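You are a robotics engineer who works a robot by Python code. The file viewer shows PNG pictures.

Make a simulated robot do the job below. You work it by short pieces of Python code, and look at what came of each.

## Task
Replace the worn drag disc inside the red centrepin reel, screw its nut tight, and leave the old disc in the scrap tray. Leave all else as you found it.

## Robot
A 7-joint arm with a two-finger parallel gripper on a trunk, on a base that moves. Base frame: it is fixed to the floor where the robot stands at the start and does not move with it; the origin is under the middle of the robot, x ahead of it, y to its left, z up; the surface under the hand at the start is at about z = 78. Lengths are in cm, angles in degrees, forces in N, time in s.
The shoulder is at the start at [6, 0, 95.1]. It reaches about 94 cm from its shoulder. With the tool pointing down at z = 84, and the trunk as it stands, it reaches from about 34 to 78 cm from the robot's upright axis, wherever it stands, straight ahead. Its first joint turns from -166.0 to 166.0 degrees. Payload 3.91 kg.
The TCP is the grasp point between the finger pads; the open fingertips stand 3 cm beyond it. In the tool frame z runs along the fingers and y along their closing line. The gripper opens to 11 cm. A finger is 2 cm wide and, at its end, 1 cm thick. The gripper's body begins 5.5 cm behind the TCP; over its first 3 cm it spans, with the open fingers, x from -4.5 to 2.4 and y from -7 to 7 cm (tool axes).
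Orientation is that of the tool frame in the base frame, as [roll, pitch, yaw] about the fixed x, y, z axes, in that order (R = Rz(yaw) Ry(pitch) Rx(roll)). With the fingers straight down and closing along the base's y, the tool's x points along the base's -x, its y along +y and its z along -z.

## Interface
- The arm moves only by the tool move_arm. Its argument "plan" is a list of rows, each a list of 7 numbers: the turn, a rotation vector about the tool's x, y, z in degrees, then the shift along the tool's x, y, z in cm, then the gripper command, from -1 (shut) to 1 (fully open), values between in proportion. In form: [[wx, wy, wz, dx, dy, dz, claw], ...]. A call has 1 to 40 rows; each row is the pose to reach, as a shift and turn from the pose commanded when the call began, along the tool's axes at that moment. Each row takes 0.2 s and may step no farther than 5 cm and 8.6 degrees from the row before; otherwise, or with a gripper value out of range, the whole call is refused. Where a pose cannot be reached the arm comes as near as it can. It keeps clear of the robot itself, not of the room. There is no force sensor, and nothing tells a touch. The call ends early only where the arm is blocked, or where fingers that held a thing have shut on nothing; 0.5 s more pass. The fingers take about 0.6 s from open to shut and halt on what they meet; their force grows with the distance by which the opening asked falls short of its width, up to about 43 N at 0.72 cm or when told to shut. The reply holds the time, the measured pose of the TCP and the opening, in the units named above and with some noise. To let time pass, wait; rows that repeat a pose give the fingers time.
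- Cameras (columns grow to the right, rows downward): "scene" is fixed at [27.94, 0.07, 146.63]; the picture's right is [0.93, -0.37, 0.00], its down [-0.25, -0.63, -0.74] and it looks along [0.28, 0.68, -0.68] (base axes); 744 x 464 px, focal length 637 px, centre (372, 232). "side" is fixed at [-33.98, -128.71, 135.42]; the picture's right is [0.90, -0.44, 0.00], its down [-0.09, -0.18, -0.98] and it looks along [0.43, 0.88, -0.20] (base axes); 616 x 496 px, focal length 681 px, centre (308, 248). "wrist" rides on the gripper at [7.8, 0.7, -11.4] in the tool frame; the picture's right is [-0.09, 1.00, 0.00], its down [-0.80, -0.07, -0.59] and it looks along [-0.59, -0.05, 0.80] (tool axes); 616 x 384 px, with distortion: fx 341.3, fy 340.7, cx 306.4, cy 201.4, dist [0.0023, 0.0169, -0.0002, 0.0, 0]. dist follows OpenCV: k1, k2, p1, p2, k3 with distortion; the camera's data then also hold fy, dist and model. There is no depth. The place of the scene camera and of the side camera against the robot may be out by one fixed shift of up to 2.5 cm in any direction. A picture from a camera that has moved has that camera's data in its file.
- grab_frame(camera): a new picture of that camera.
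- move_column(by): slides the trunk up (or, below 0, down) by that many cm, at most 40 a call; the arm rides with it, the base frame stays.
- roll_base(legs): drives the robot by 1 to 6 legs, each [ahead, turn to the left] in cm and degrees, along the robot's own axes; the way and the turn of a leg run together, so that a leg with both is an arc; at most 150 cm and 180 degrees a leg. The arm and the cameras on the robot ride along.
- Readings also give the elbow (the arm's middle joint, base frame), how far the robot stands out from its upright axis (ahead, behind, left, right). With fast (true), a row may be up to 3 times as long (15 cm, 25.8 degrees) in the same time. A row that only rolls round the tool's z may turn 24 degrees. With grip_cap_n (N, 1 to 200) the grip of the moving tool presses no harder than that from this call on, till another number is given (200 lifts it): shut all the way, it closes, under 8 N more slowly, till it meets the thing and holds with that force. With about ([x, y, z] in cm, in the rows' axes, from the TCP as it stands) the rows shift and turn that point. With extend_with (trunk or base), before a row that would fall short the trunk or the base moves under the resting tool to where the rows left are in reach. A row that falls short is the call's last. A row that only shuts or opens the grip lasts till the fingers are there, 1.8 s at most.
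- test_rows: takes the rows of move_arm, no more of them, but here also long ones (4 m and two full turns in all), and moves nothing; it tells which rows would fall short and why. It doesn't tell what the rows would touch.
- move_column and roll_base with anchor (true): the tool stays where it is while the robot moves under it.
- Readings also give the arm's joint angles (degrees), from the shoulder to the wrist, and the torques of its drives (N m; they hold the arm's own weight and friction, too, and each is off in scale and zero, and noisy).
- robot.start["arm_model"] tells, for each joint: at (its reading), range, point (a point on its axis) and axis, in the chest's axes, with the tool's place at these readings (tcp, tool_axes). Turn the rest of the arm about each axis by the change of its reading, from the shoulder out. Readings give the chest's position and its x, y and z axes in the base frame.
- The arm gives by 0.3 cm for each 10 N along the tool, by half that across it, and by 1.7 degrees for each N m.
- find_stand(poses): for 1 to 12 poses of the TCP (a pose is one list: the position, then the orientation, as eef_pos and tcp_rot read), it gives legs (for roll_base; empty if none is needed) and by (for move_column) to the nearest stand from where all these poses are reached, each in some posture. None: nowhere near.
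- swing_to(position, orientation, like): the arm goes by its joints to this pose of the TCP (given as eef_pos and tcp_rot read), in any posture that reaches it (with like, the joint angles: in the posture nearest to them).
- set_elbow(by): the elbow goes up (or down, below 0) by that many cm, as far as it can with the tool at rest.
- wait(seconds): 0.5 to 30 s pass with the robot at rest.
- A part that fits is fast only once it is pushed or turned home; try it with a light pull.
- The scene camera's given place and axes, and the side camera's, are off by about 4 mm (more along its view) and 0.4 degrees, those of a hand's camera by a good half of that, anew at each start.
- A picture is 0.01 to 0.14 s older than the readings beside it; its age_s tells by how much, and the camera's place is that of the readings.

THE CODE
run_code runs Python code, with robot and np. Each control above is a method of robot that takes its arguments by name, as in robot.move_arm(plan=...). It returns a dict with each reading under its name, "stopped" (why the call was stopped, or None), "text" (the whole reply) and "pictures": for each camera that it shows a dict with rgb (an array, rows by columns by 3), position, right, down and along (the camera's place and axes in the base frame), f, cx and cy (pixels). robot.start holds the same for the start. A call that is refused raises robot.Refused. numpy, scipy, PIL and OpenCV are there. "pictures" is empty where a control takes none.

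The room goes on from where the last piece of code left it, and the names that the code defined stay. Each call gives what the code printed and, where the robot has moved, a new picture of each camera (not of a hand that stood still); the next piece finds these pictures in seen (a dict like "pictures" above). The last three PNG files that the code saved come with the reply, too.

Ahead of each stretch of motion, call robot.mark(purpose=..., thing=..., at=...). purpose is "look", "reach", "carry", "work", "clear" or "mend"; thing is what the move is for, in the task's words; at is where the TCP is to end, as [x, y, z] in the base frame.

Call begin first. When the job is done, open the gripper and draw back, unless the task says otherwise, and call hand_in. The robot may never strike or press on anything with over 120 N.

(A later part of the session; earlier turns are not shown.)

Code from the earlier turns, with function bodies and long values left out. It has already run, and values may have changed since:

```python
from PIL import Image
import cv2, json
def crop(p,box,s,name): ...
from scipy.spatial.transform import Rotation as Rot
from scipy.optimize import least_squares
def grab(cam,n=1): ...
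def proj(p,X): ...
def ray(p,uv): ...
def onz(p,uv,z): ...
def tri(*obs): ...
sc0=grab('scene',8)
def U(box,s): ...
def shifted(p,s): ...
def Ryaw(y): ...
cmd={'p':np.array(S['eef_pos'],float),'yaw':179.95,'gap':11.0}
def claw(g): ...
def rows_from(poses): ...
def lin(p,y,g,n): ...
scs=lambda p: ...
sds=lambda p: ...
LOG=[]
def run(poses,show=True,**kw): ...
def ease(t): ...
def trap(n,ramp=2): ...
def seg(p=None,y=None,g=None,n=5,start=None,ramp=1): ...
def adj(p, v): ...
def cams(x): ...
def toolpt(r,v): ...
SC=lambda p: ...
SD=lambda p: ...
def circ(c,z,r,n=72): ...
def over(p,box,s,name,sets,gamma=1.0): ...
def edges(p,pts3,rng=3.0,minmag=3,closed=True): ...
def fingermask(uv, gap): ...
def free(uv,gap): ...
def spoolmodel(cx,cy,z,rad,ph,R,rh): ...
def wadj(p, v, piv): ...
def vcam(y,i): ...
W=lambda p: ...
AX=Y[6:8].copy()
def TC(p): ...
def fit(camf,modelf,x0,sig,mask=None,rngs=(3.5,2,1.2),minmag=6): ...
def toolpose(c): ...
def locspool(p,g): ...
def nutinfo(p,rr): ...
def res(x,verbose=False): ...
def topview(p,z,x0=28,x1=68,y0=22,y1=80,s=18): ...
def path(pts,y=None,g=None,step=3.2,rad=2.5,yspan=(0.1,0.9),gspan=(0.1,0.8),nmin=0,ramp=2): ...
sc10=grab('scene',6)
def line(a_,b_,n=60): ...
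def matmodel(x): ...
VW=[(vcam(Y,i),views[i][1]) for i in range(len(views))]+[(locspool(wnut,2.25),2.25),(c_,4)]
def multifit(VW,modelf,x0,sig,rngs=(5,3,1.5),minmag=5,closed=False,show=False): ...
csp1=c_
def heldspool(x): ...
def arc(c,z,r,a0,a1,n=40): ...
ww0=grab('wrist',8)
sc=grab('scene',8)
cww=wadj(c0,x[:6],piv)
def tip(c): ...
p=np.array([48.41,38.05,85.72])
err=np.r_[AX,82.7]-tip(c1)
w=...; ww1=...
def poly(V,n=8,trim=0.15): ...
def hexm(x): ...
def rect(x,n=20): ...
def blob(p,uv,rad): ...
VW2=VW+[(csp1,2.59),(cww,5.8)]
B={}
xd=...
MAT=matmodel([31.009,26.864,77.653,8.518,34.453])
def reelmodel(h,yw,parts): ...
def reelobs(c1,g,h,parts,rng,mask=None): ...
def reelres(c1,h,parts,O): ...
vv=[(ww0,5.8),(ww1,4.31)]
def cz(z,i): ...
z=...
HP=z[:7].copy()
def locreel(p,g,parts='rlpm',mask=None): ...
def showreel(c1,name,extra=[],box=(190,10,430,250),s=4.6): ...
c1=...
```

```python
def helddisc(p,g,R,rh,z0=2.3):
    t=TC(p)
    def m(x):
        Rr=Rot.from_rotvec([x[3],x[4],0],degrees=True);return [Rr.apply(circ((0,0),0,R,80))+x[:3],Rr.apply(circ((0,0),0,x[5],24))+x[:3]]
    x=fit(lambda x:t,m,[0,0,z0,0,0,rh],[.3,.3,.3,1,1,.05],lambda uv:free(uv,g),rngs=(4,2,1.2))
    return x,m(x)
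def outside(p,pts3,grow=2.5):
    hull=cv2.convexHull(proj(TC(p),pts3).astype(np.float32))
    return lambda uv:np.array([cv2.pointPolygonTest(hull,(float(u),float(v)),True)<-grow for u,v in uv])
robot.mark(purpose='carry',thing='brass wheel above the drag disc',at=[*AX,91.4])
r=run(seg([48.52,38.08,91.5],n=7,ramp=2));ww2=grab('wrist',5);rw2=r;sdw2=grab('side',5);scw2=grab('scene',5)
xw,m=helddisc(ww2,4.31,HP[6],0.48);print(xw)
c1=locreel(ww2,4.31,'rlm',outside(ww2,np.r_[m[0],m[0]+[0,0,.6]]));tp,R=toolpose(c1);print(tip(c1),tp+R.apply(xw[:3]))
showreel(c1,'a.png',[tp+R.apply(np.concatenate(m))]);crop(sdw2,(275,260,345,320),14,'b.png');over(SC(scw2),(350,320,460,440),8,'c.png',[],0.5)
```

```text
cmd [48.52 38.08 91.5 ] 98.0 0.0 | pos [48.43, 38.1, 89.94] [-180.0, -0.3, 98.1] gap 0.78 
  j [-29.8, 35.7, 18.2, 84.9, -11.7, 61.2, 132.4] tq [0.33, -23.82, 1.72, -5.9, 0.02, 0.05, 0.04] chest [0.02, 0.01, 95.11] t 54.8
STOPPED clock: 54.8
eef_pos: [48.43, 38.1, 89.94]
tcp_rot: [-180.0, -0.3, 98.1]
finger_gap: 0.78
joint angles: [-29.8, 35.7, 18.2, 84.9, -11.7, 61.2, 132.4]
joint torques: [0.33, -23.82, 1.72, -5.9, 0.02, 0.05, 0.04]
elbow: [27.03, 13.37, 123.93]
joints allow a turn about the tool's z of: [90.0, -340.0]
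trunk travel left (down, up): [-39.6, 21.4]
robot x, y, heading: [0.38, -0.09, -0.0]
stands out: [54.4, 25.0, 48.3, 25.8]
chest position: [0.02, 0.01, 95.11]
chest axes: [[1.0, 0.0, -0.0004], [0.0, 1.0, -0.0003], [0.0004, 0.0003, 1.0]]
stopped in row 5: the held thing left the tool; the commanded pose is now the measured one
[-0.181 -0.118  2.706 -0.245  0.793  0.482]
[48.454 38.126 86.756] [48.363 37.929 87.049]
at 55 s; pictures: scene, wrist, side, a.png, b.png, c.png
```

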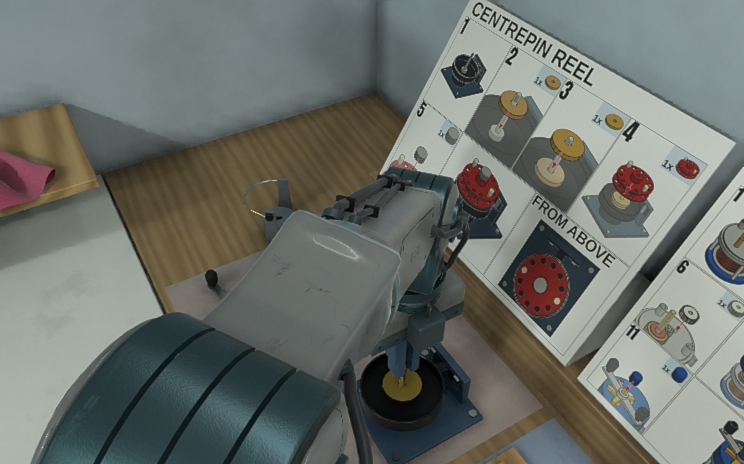

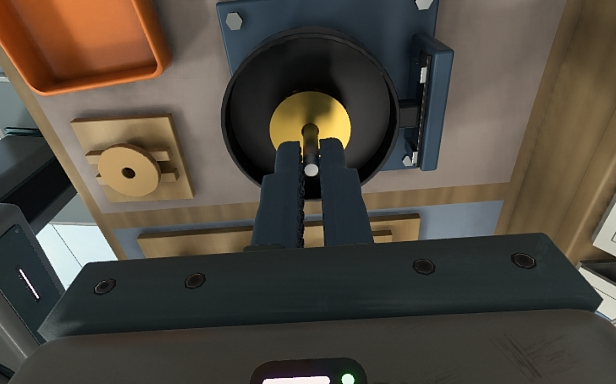

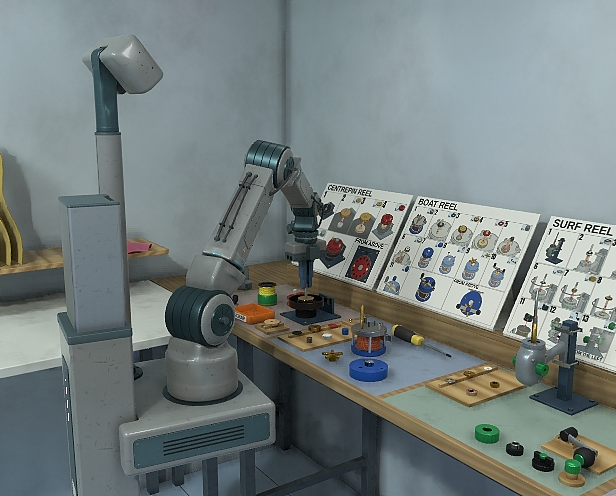

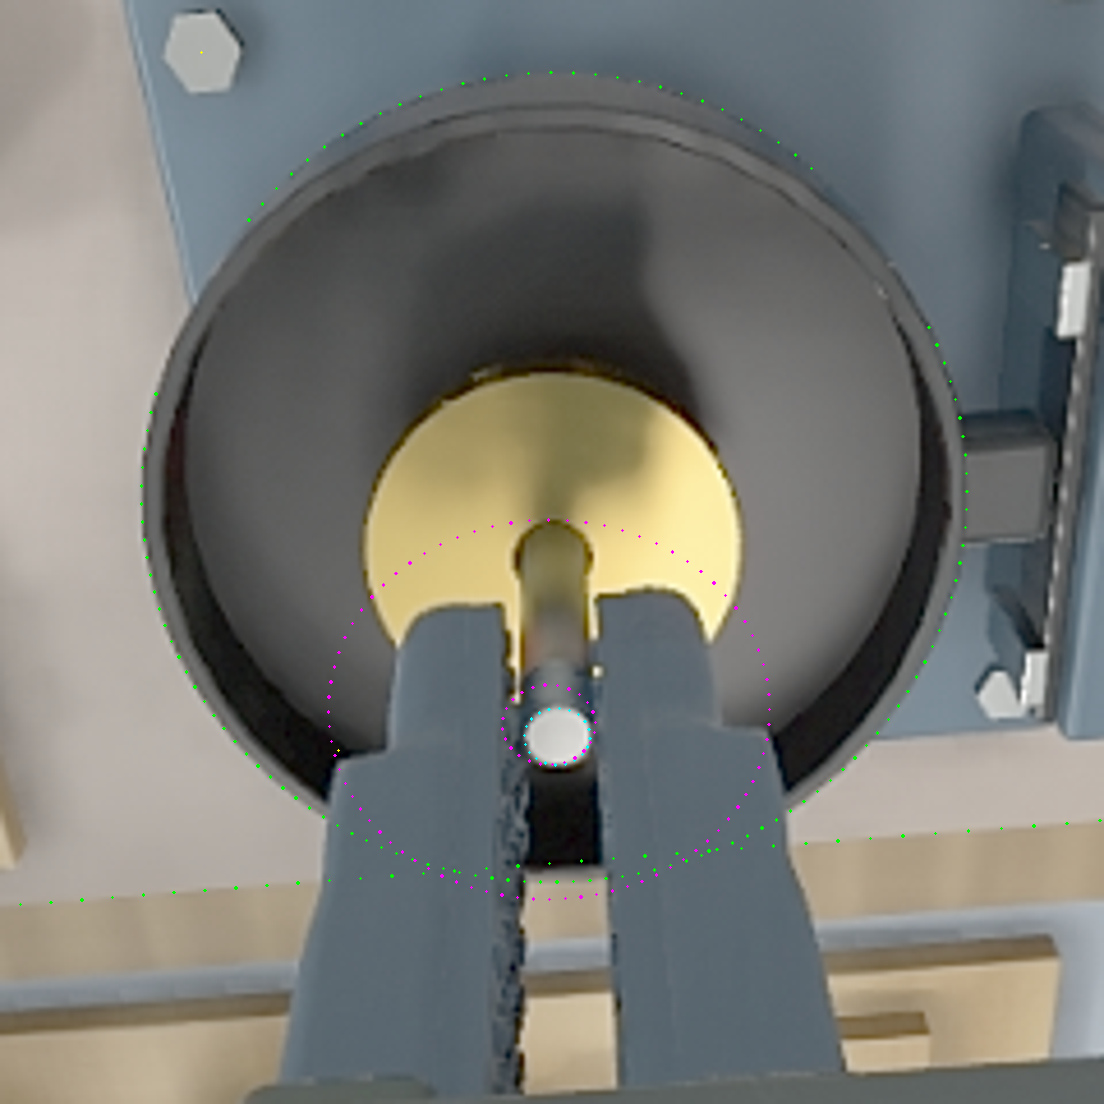

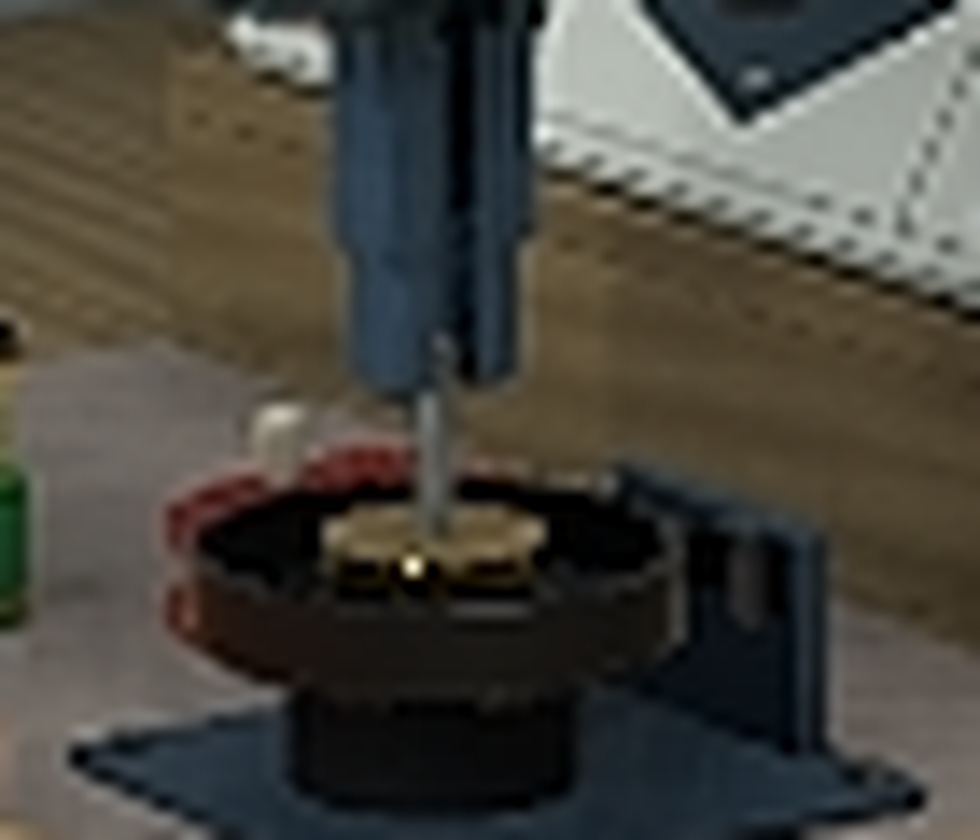

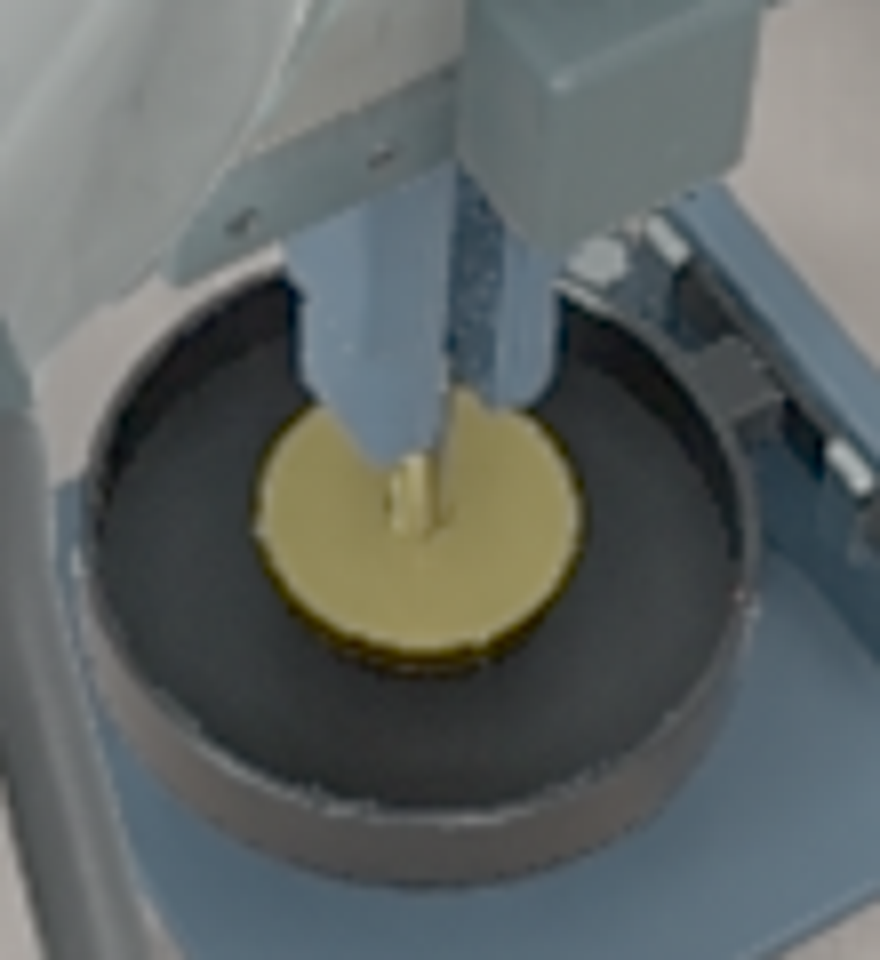

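```python
c1=locreel(ww2,0.78,'rlpm');tp,R=toolpose(c1);print(tp,R.as_euler('xyz',degrees=True));tp0,R0=toolpose(W(ww2));print(tp0,R0.as_euler('xyz',degrees=True))
print('wheel now',multifit([(c1,0.78),(SC(scw2),None)],lambda x:[circ(x[:2],x[2],x[3])],[*AX,83.3,2.28],[.3,.3,.3,.1],rngs=(2,1.2),closed=True,show=True))
print('wheel before',multifit([(locreel(ww0,5.8),5.8),(SC(sc),None)],lambda x:[circ(x[:2],x[2],x[3])],[*AX,83.3,2.28],[.3,.3,.3,.1],rngs=(2,1.2),closed=True,show=True))
for l in LOG: print(np.array(l['eef_pos'])-l['cmd']['p'],l['tcp_rot'],l['cmd']['yaw'],(Rot.from_euler('xyz',l['tcp_rot'],degrees=True)*Ryaw(l['cmd']['yaw']).inv()).as_rotvec(degrees=True))
src=np.float32([[469,0],[736,143],[566,365],[379,176]]);
Hh=cv2.getPerspectiveTransform(np.float32([[472,-6],[736,143],[566,365],[379,176]]),np.float32([[0,0],[1500,0],[1500,1100],[0,1100]]))
im=(sc0['rgb']+sc10['rgb'])/2
Image.fromarray(np.clip(cv2.warpPerspective(im.astype(np.float32),Hh,(1500,1100),flags=cv2.INTER_LANCZOS4)*1.35,0,255).astype(np.uint8)).save('a.png')
over(c1,(240,100,390,220),8,'b.png',[],0.5);over(W(ww1),(240,100,390,220),8,'c.png',[],0.5)
```

```text
[48.458 38.112 89.754] [-179.917   -0.276   97.929]
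[48.454 38.11  89.761] [-179.842   -0.3     97.902]
n 111 rms 0.4659860897488358 sd [0.006 0.007 0.017 0.005]
wheel now [48.424 38.073 83.299  2.288]
n 136 rms 0.4509380648158123 sd [0.004 0.006 0.012 0.003]
wheel before [48.443 38.085 83.295  2.283]
[-0.1   0.   -0.16] [179.9, 0.3, 69.9] 70.0 [-0.316  0.009 -0.1  ]
[-0.08  0.09 -0.08] [179.8, 0.2, 68.1] 68.0 [-0.26  -0.111  0.1  ]
[-0.05  0.03 -0.16] [179.8, 0.2, 68.1] 68.0 [-0.26  -0.111  0.1  ]
[-0.02  0.02 -0.15] [179.7, 0.0, 108.4] 108.0 [ 0.094 -0.285  0.4  ]
[-0.11  0.14 -0.26] [-179.9, 0.4, -119.6] 240.0 [ 0.297 -0.286  0.4  ]
[-0.13  0.   -0.18] [-179.9, -0.1, 44.3] 404.0 [ 0.141 -0.002  0.3  ]
[-0.12 -0.01 -0.57] [-179.8, -0.1, 50.0] 410.0 [0.205 0.089 0.   ]
[-0.1   0.04 -0.05] [180.0, 0.2, 71.9] 72.0 [-0.19   0.062 -0.1  ]
[-0.12 -0.01 -0.36] [-180.0, 0.3, 50.1] 410.0 [-0.23   0.193  0.1  ]
[-0.15  0.    0.02] [179.9, 0.1, 72.0] 72.0 [-0.126 -0.064  0.   ]
[-0.12  0.05 -0.28] [-180.0, 0.0, -129.9] 230.0 [-0.  -0.   0.1]
[-0.08  0.1  -0.46] [179.9, 0.2, 50.4] 410.0 [-0.218  0.051  0.4  ]
[-0.15  0.02  0.05] [179.8, 0.2, -159.8] 200.0 [ 0.257 -0.119  0.2  ]
[-0.02 -0.12  0.04] [179.9, 0.0, -171.7] 188.0 [0.099 0.014 0.3  ]
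[-0.01  0.12  0.08] [-179.8, -0.1, -171.8] 188.0 [-0.212  0.071  0.2  ]
[-0.06 -0.04 -0.15] [-179.8, -0.2, 98.2] 98.0 [0.17  0.226 0.2  ]
[-0.06 -0.06  0.11] [-179.9, -0.2, 98.3] 98.0 [0.184 0.127 0.3  ]
[-0.11  0.03 -0.02] [-179.8, -0.2, 98.3] 98.0 [0.17  0.226 0.3  ]
[-0.06  0.03  0.08] [-180.0, -0.2, 98.2] 98.0 [0.198 0.028 0.2  ]
[-0.08 -0.02  0.04] [-180.0, -0.1, 98.2] 98.0 [0.099 0.014 0.2  ]
[ 0.03  0.08 -0.01] [179.8, 0.0, 97.9] 98.0 [ 0.028 -0.198 -0.1  ]
[-0.16  0.14 -0.01] [179.9, 0.1, 97.9] 98.0 [-0.085 -0.113 -0.1  ]
[-0.151  0.228 -0.007] [179.8, 0.1, 97.9] 98.0 [-0.071 -0.212 -0.1  ]
[-0.09  0.02 -1.56] [-180.0, -0.3, 98.1] 98.0 [0.297 0.042 0.1  ]
at 55 s; pictures: a.png, b.png, c.png
```

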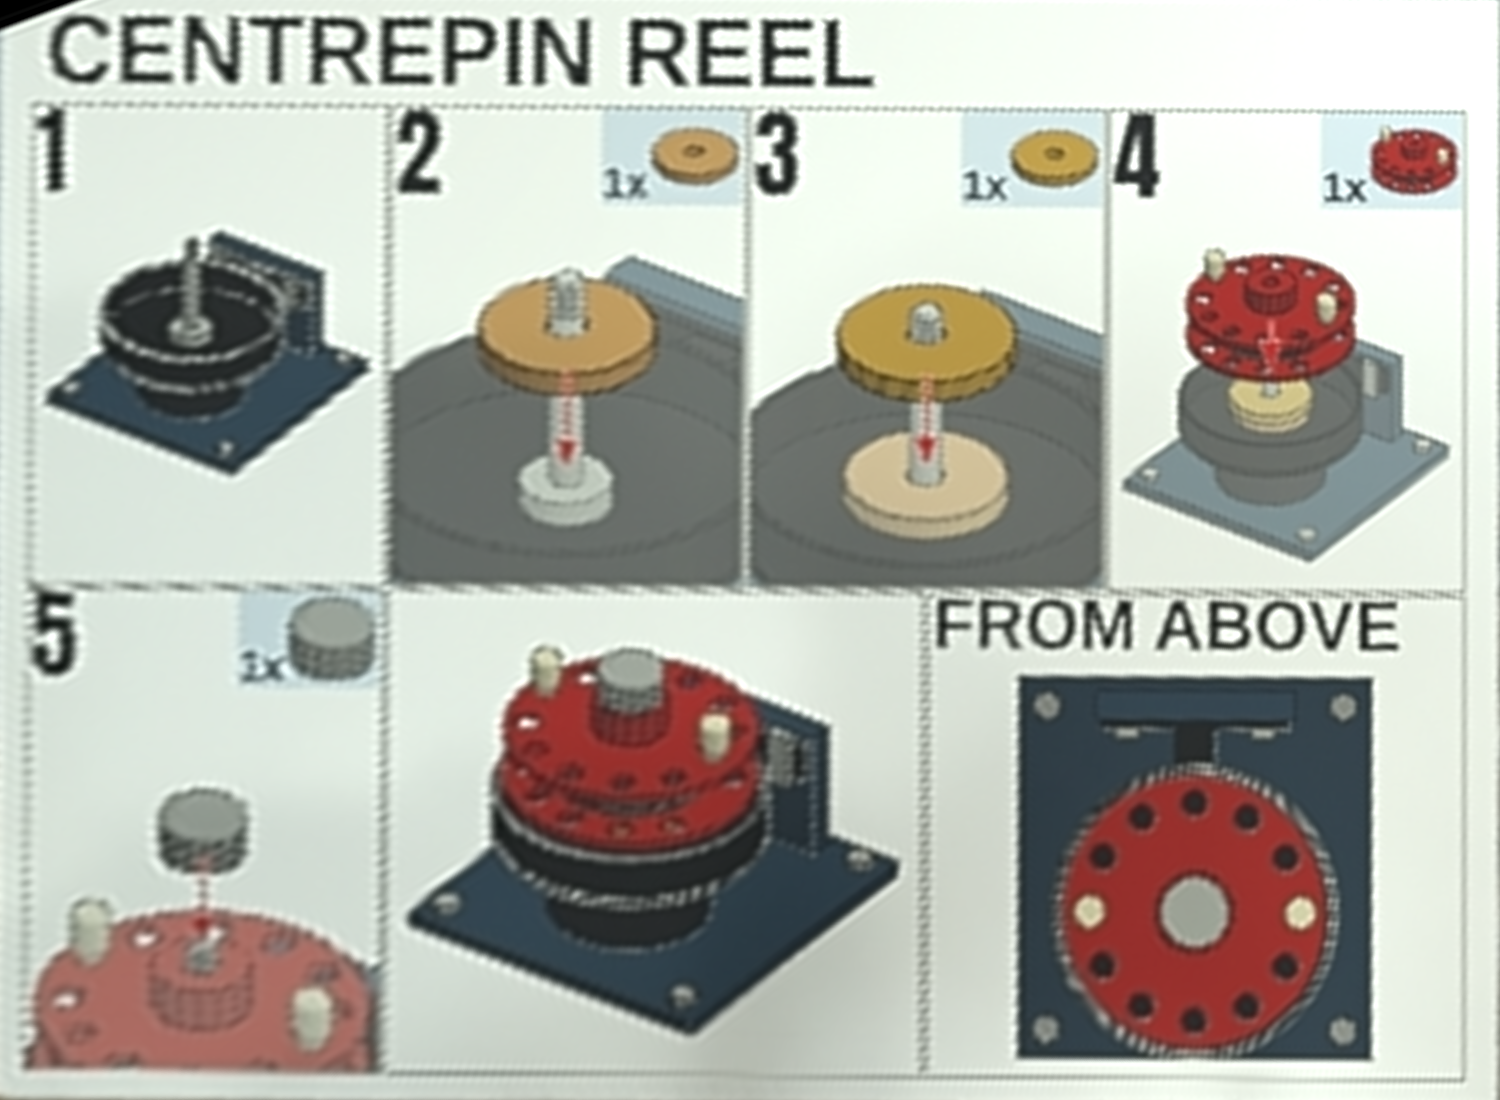

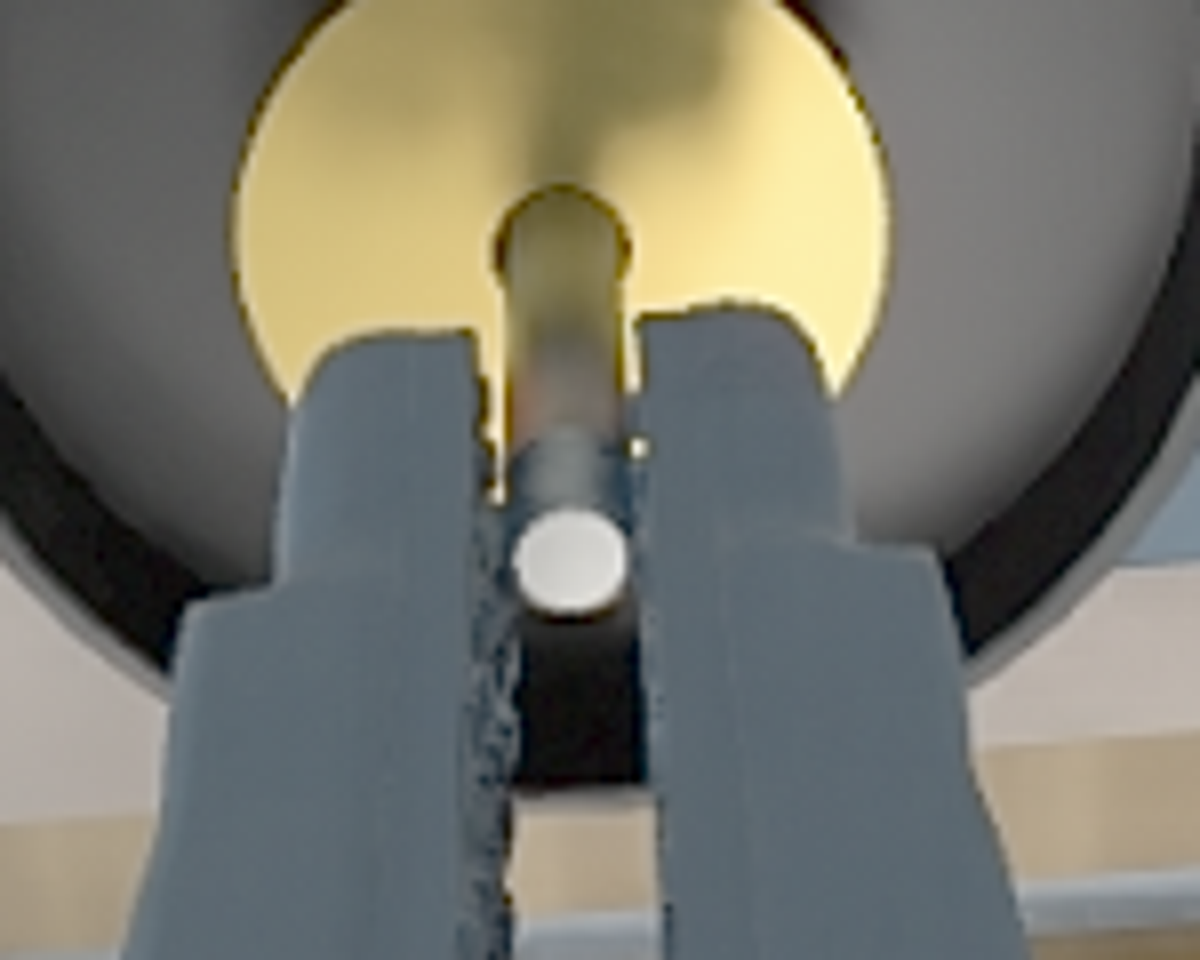

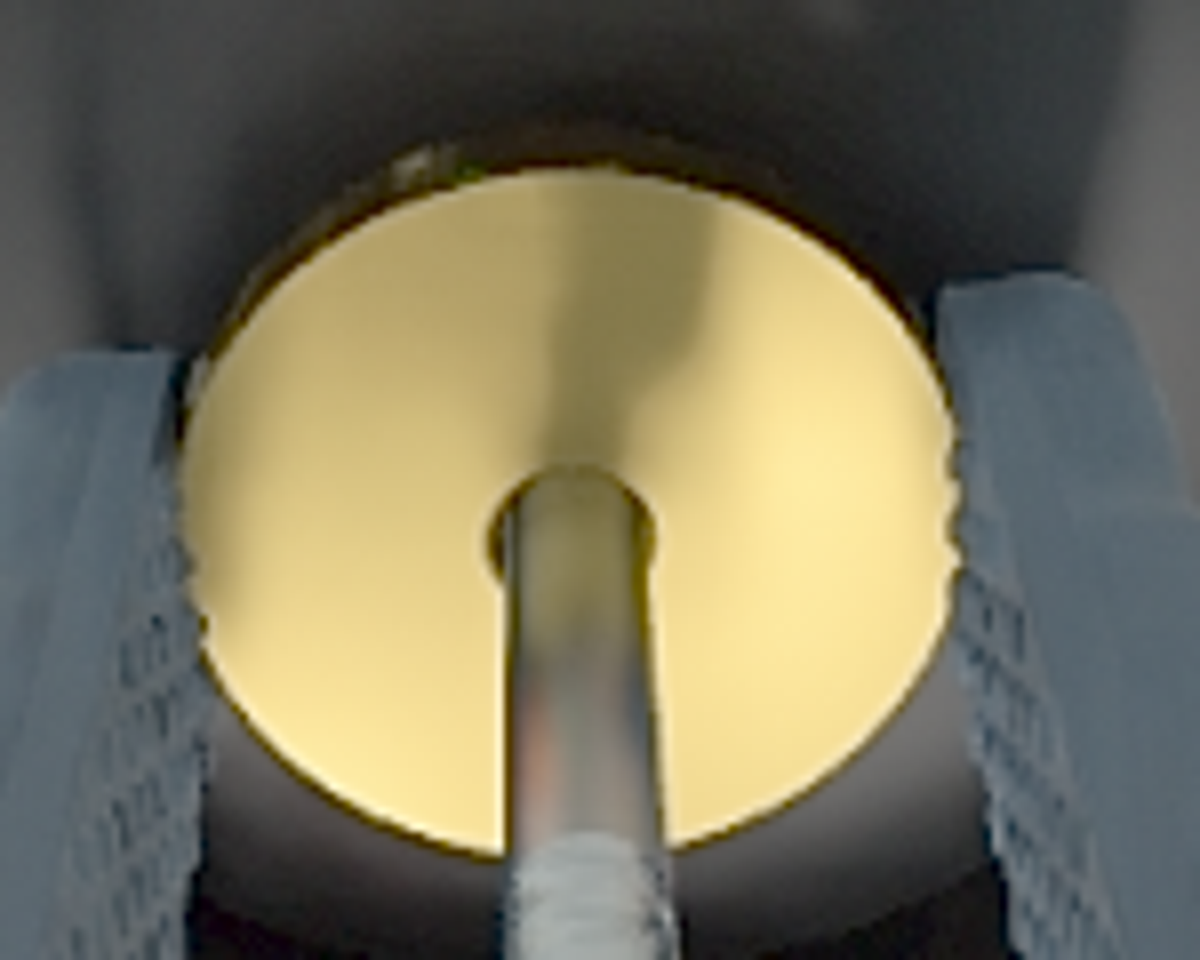

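```python
cmd.update(p=np.array([48.52,38.08,89.85]),yaw=98.0,gap=0.0);RC=[Rot.from_euler('xyz',[-179.9,-0.28,97.95],degrees=True)]
def rows_from(poses):
    R0=Ryaw(cmd['yaw']) if RC[0] is None else RC[0];rows=[]
    for p,y,g in poses:
        d_=R0.inv().apply(np.array(p)-cmd['p'])
        w_=[0,0,float(-(y-cmd['yaw']))] if RC[0] is None else list(map(float,(R0.inv()*Ryaw(y)).as_rotvec(degrees=True)))
        rows.append([*w_,*map(float,d_),claw(g)])
    return rows
robot.mark(purpose='mend',thing='brass wheel above the drag disc',at=[*AX,85.3])
ps=[(cmd['p'],98,4.0)];ps+=seg([48.52,38.08,85.4],98,5.5,5,start=(cmd['p'],98,5.5))
r=run(ps);RC[0]=None
w=grab('wrist',4);c1=locreel(w,5.5,'rlpwm');print('tip',tip(c1),toolpose(c1)[1].as_euler('xyz',degrees=True))
showreel(c1,'a.png',[circ(AX,HP[5],HP[6])])
```

```text
cmd [48.52 38.08 85.4 ] 98.0 5.5 | pos [48.35, 38.15, 85.39] [-180.0, -0.2, 98.1] gap 5.47 
  j [-30.6, 38.6, 16.9, 87.6, -12.5, 55.5, 133.1] tq [-0.39, -24.74, 1.78, -6.28, 0.0, -0.04, -0.01] chest [-0.01, 0.0, 95.11] t 56.2
tip [48.331 38.135 82.27 ] [-179.912   -0.254   97.957]
at 56 s; pictures: scene, wrist, side, a.png
```

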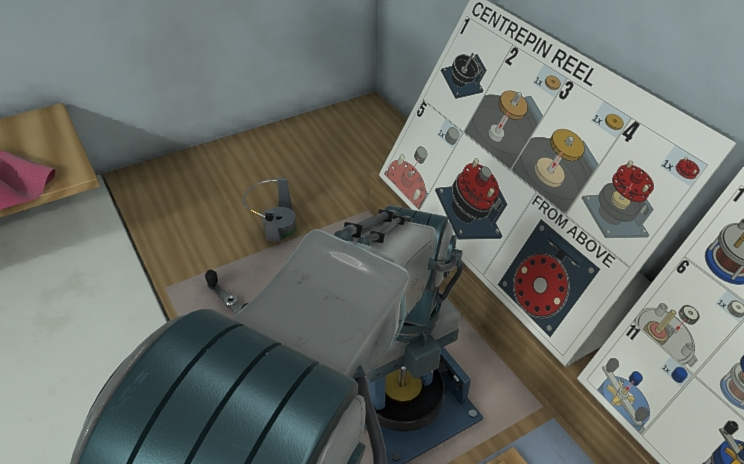

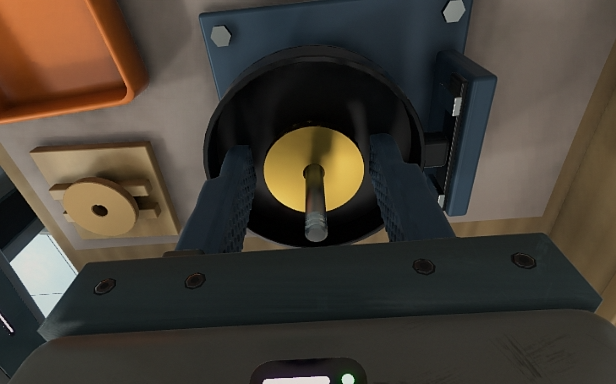

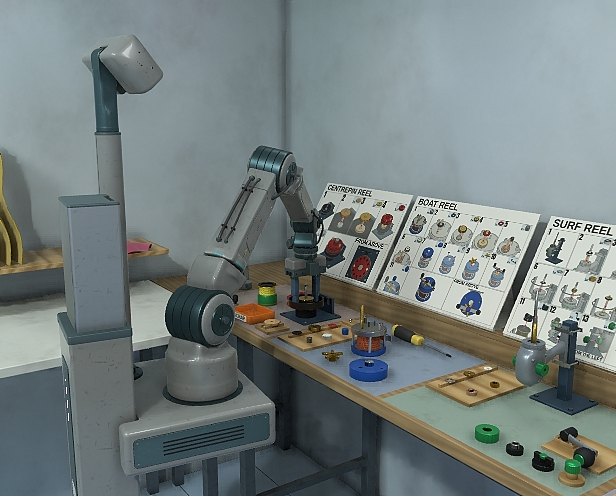

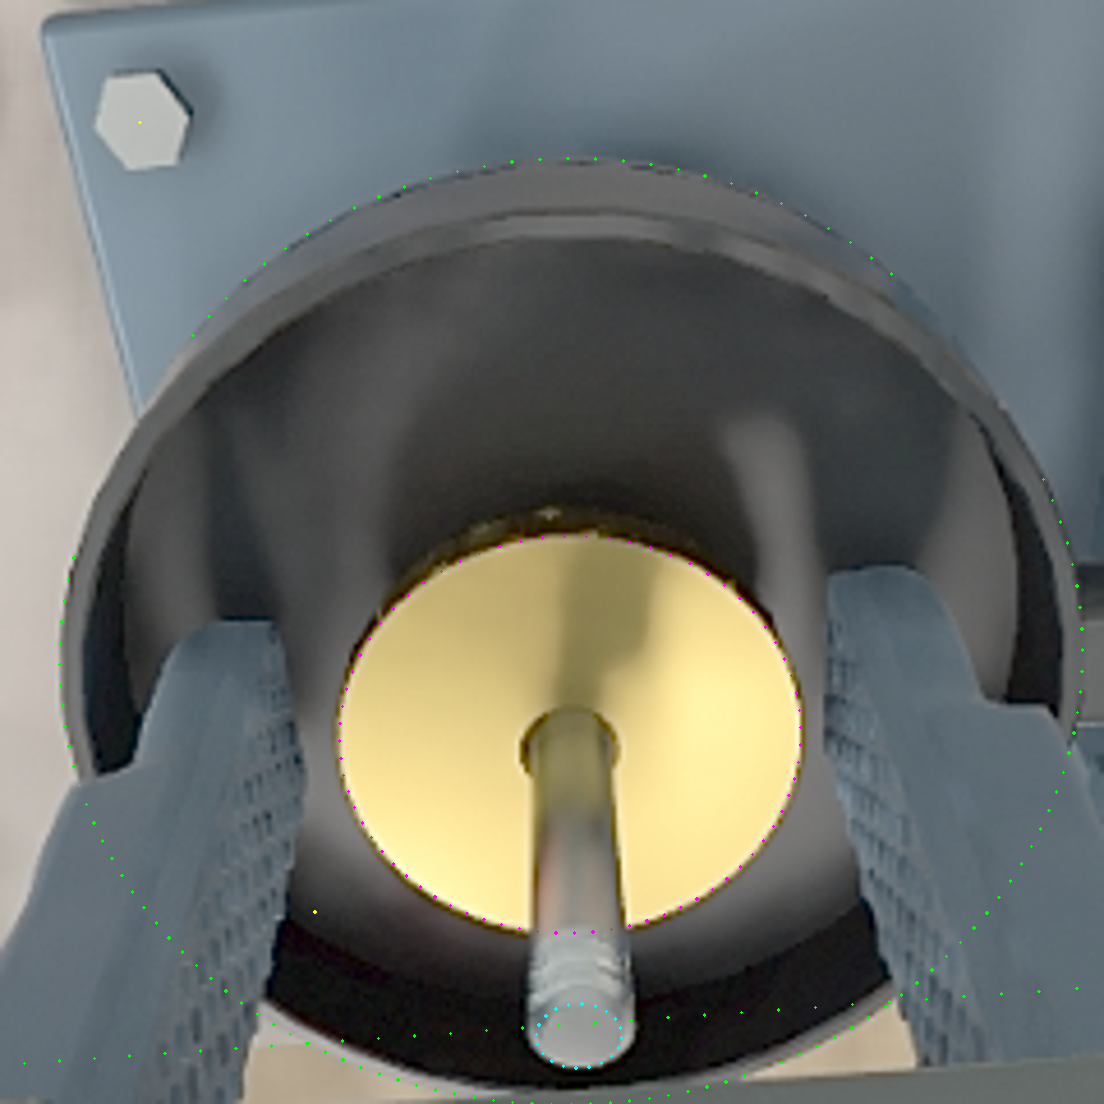

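```python
p=np.array([48.60,38.06,85.4])
r=run([(p,98,0)]);wa=grab('wrist',4);c1=locreel(wa,r['finger_gap'],'rlpm');xw,m=helddisc(wa,r['finger_gap'],HP[6],0.48,2.0);print('tip',tip(c1),xw)
robot.mark(purpose='carry',thing='brass wheel above the drag disc',at=[*AX,91.4])
r=run(seg(p+[0,0,0.7],n=3));wb=grab('wrist',4);c2=locreel(wb,r['finger_gap'],'rlpm');xw,m=helddisc(wb,r['finger_gap'],HP[6],0.48,2.0);print('tip',tip(c2),xw)
showreel(c1,'a.png',[circ(AX,HP[5],HP[6])]);showreel(c2,'b.png',[circ(AX,HP[5],HP[6])]);sd=grab('side',5);crop(sd,(275,260,345,320),14,'c.png')
```

```text
cmd [48.6  38.06 85.4 ] 98.0 0.0 | pos [48.48, 38.1, 85.43] [-180.0, -0.3, 98.1] gap 4.29 
  j [-30.5, 38.7, 16.9, 87.5, -12.5, 55.5, 132.9] tq [0.37, -23.76, 0.92, -5.98, -0.03, -0.06, 0.02] chest [-0.01, 0.0, 95.11] t 57.2
tip [48.457 38.098 82.285] [-0.057 -0.014  1.966  0.248 -0.521  0.501]
cmd [48.6  38.06 86.1 ] 98.0 0.0 | pos [48.51, 37.98, 86.11] [-180.0, -0.3, 98.1] gap 4.29 
  j [-30.4, 38.1, 17.0, 87.1, -12.2, 56.4, 132.7] tq [0.51, -24.73, 1.32, -6.35, -0.02, 0.13, -0.11] chest [-0.0, 0.01, 95.11] t 58.2
tip [48.462 38.106 83.003] [-0.057 -0.014  1.965  0.221 -0.489  0.498]
at 58 s; pictures: scene, wrist, side, a.png, b.png, c.png
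```

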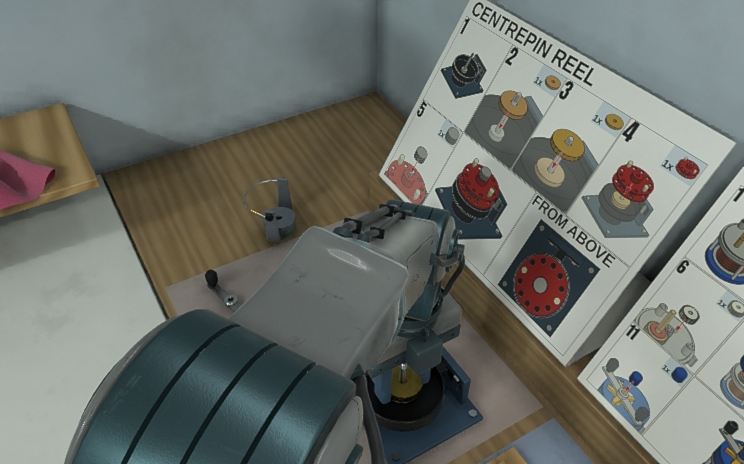

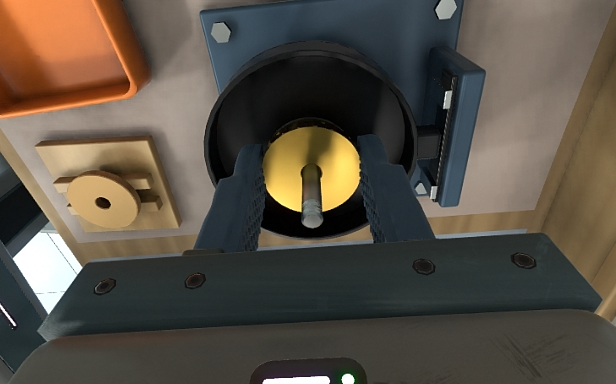

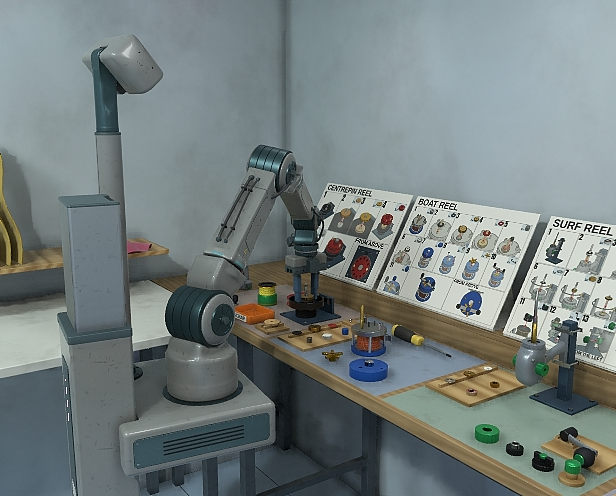

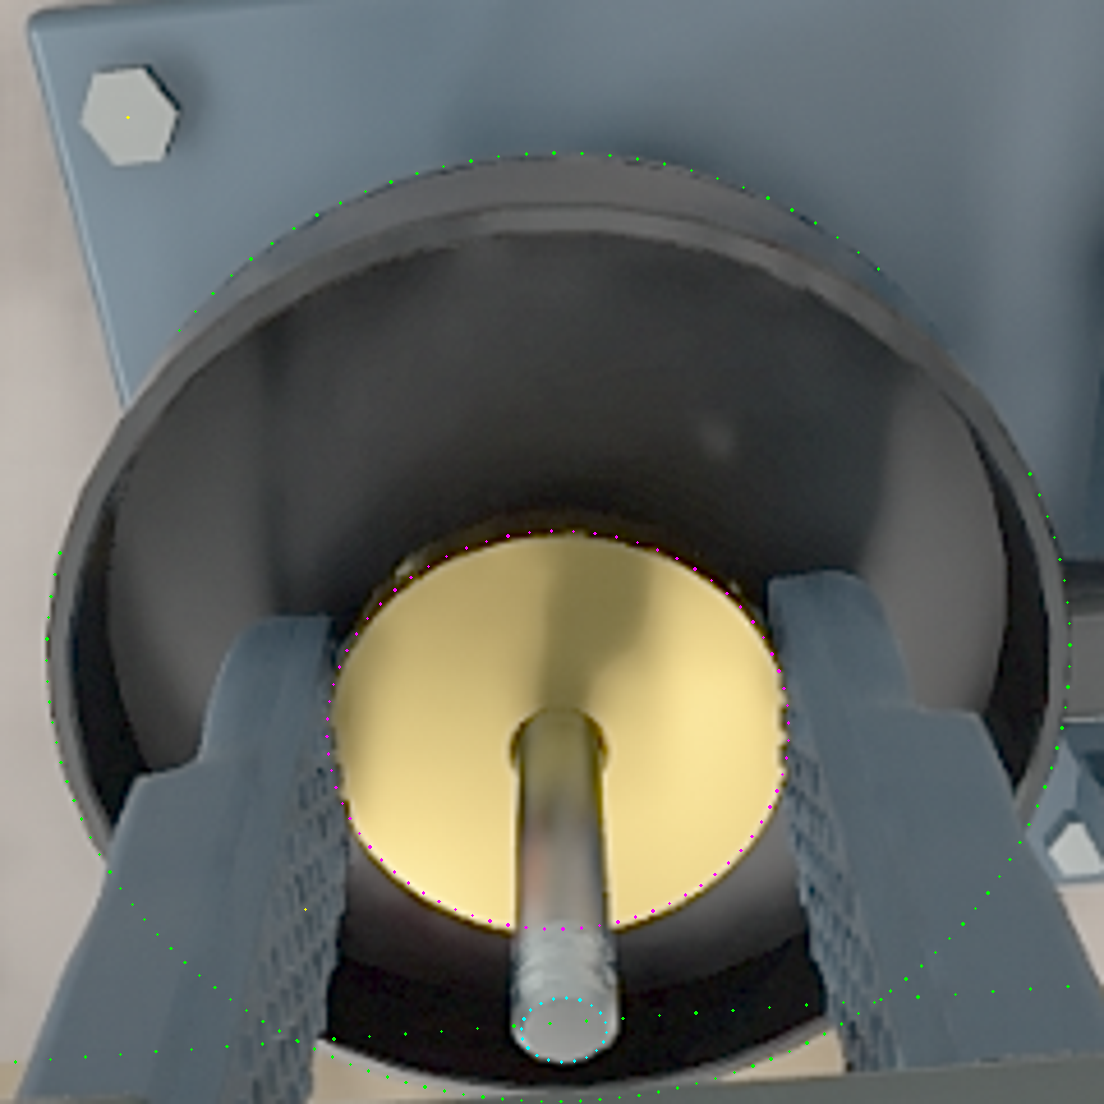

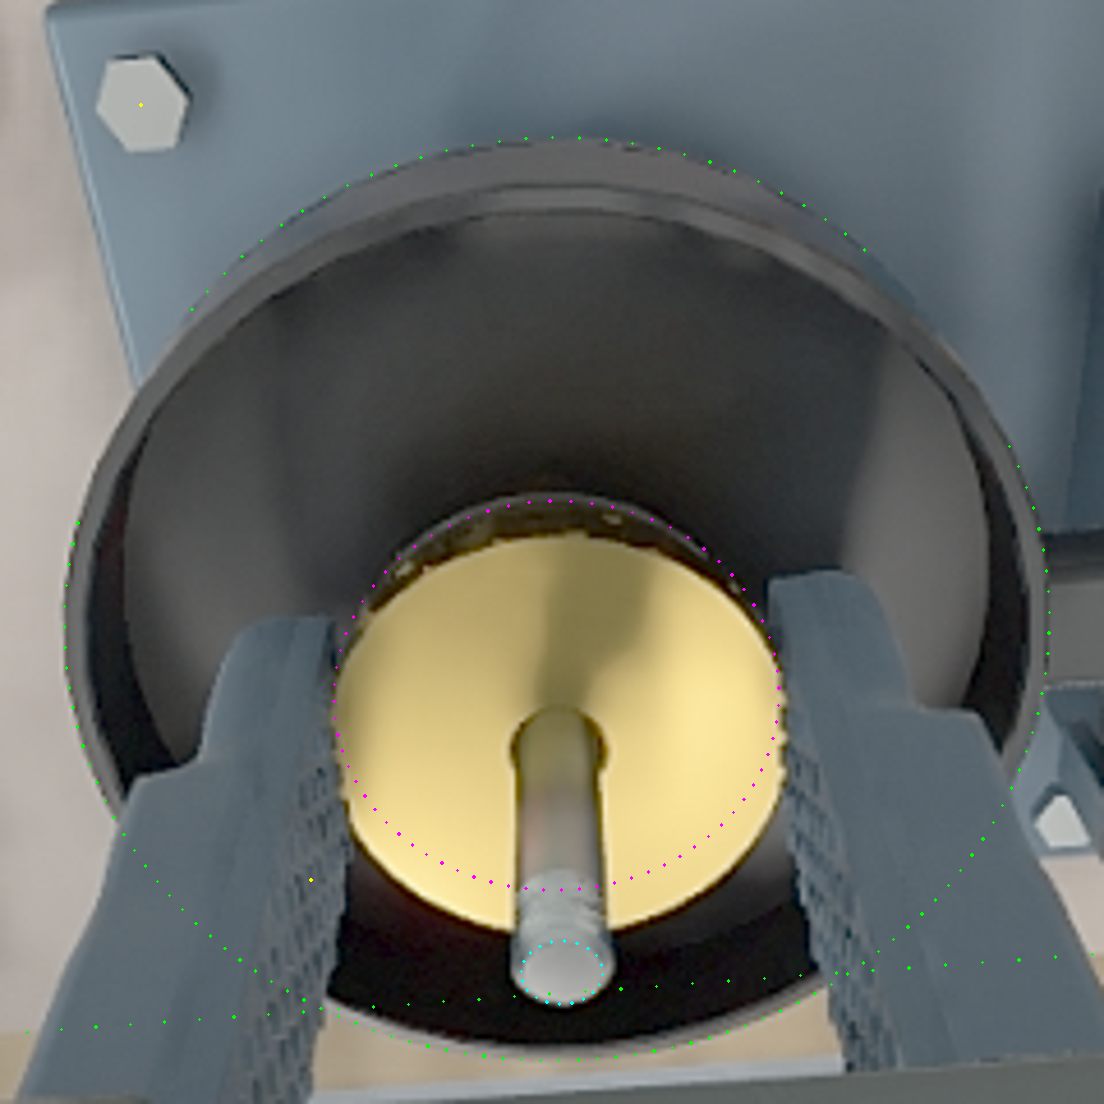

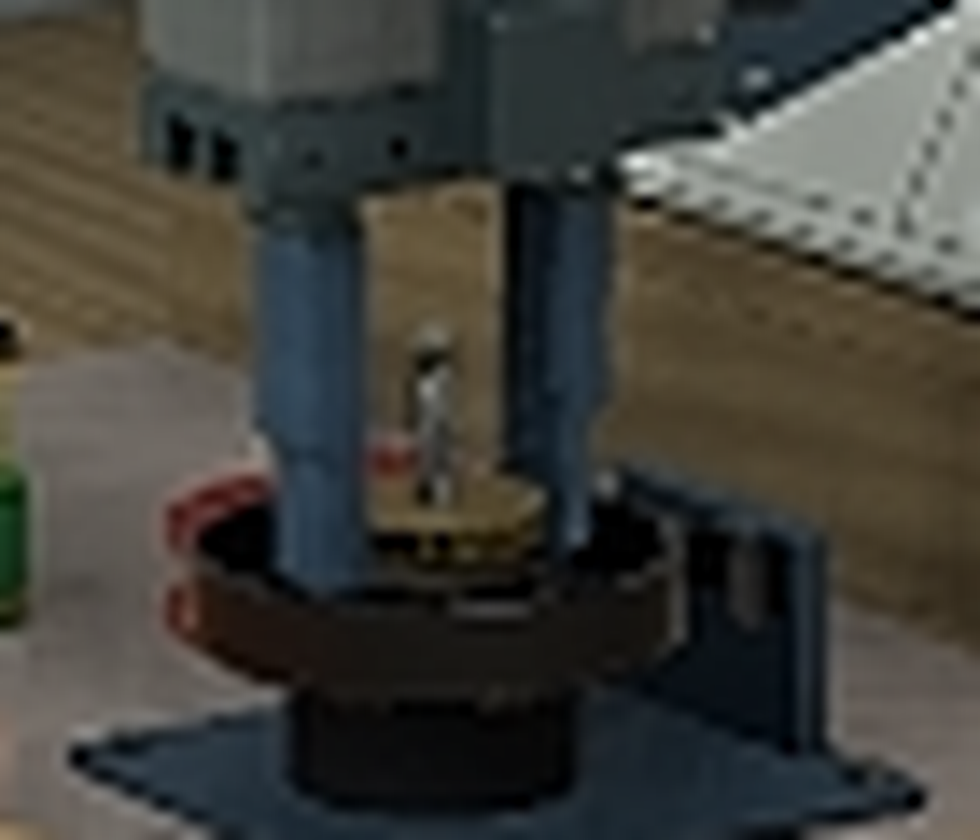

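```python
def state(g,R_,rh,z0,parts='rlm',n=4,name=None,th=0.6):
    w=grab('wrist',n);x,m=helddisc(w,g,R_,rh,z0)
    c1=locreel(w,g,parts,outside(w,np.r_[m[0],m[0]+[0,0,th]]) if 'p' not in parts else None);tp,R=toolpose(c1)
    ctr=tp+R.apply(x[:3]);print('tip',tip(c1),'held',x,'centre',ctr,'rot',R.as_euler('xyz',degrees=True))
    if name: showreel(c1,name,[tp+R.apply(np.concatenate(m))])
    return w,c1,x,ctr
robot.mark(purpose='carry',thing='brass wheel above the drag disc',at=[*AX,91.4])
r=run(seg([48.59,38.06,88.2],n=6));w,c1,xw,ctr=state(4.29,HP[6],0.5,1.97,name='a.png')
if not r['stopped'] and abs(xw[2]-1.965)<0.08 and abs(tip(c1)[2]-85.1)<0.15:
    r=run(seg([48.59,38.06,91.4],n=9));ww3,cw3,xw,ctr=state(4.29,HP[6],0.5,1.97,name='b.png')
sd=grab('side',5);crop(sd,(275,260,345,320),14,'c.png')
```

```text
cmd [48.59 38.06 88.2 ] 98.0 0.0 | pos [48.48, 38.01, 88.02] [-179.9, -0.4, 98.0] gap 4.29 
  j [-30.3, 36.7, 17.2, 86.0, -11.5, 58.9, 132.1] tq [2.11, -24.7, -0.11, -6.59, -0.62, 0.12, -0.05] chest [-0.02, 0.01, 95.11] t 59.6
tip [48.482 38.115 85.033] held [-0.047 -0.012  1.943  0.291 -0.236  0.501] centre [48.477 38.061 86.089] rot [-179.969   -0.345   98.014]
cmd [48.59 38.06 91.4 ] 98.0 0.0 | pos [48.62, 38.12, 91.36] [179.8, -0.3, 98.1] gap 4.29 
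  j [-30.3, 34.8, 17.2, 83.5, -10.7, 63.1, 131.5] tq [-0.1, -24.04, 1.11, -6.85, 0.08, 0.05, 0.02] chest [-0.0, 0.0, 95.11] t 61.6
tip [48.633 38.111 88.274] held [-0.061 -0.009  1.969  0.384 -0.276  0.497] centre [48.632 38.045 89.305] rot [179.974  -0.271  97.962]
at 62 s; pictures: scene, wrist, side, a.png, b.png, c.png
```

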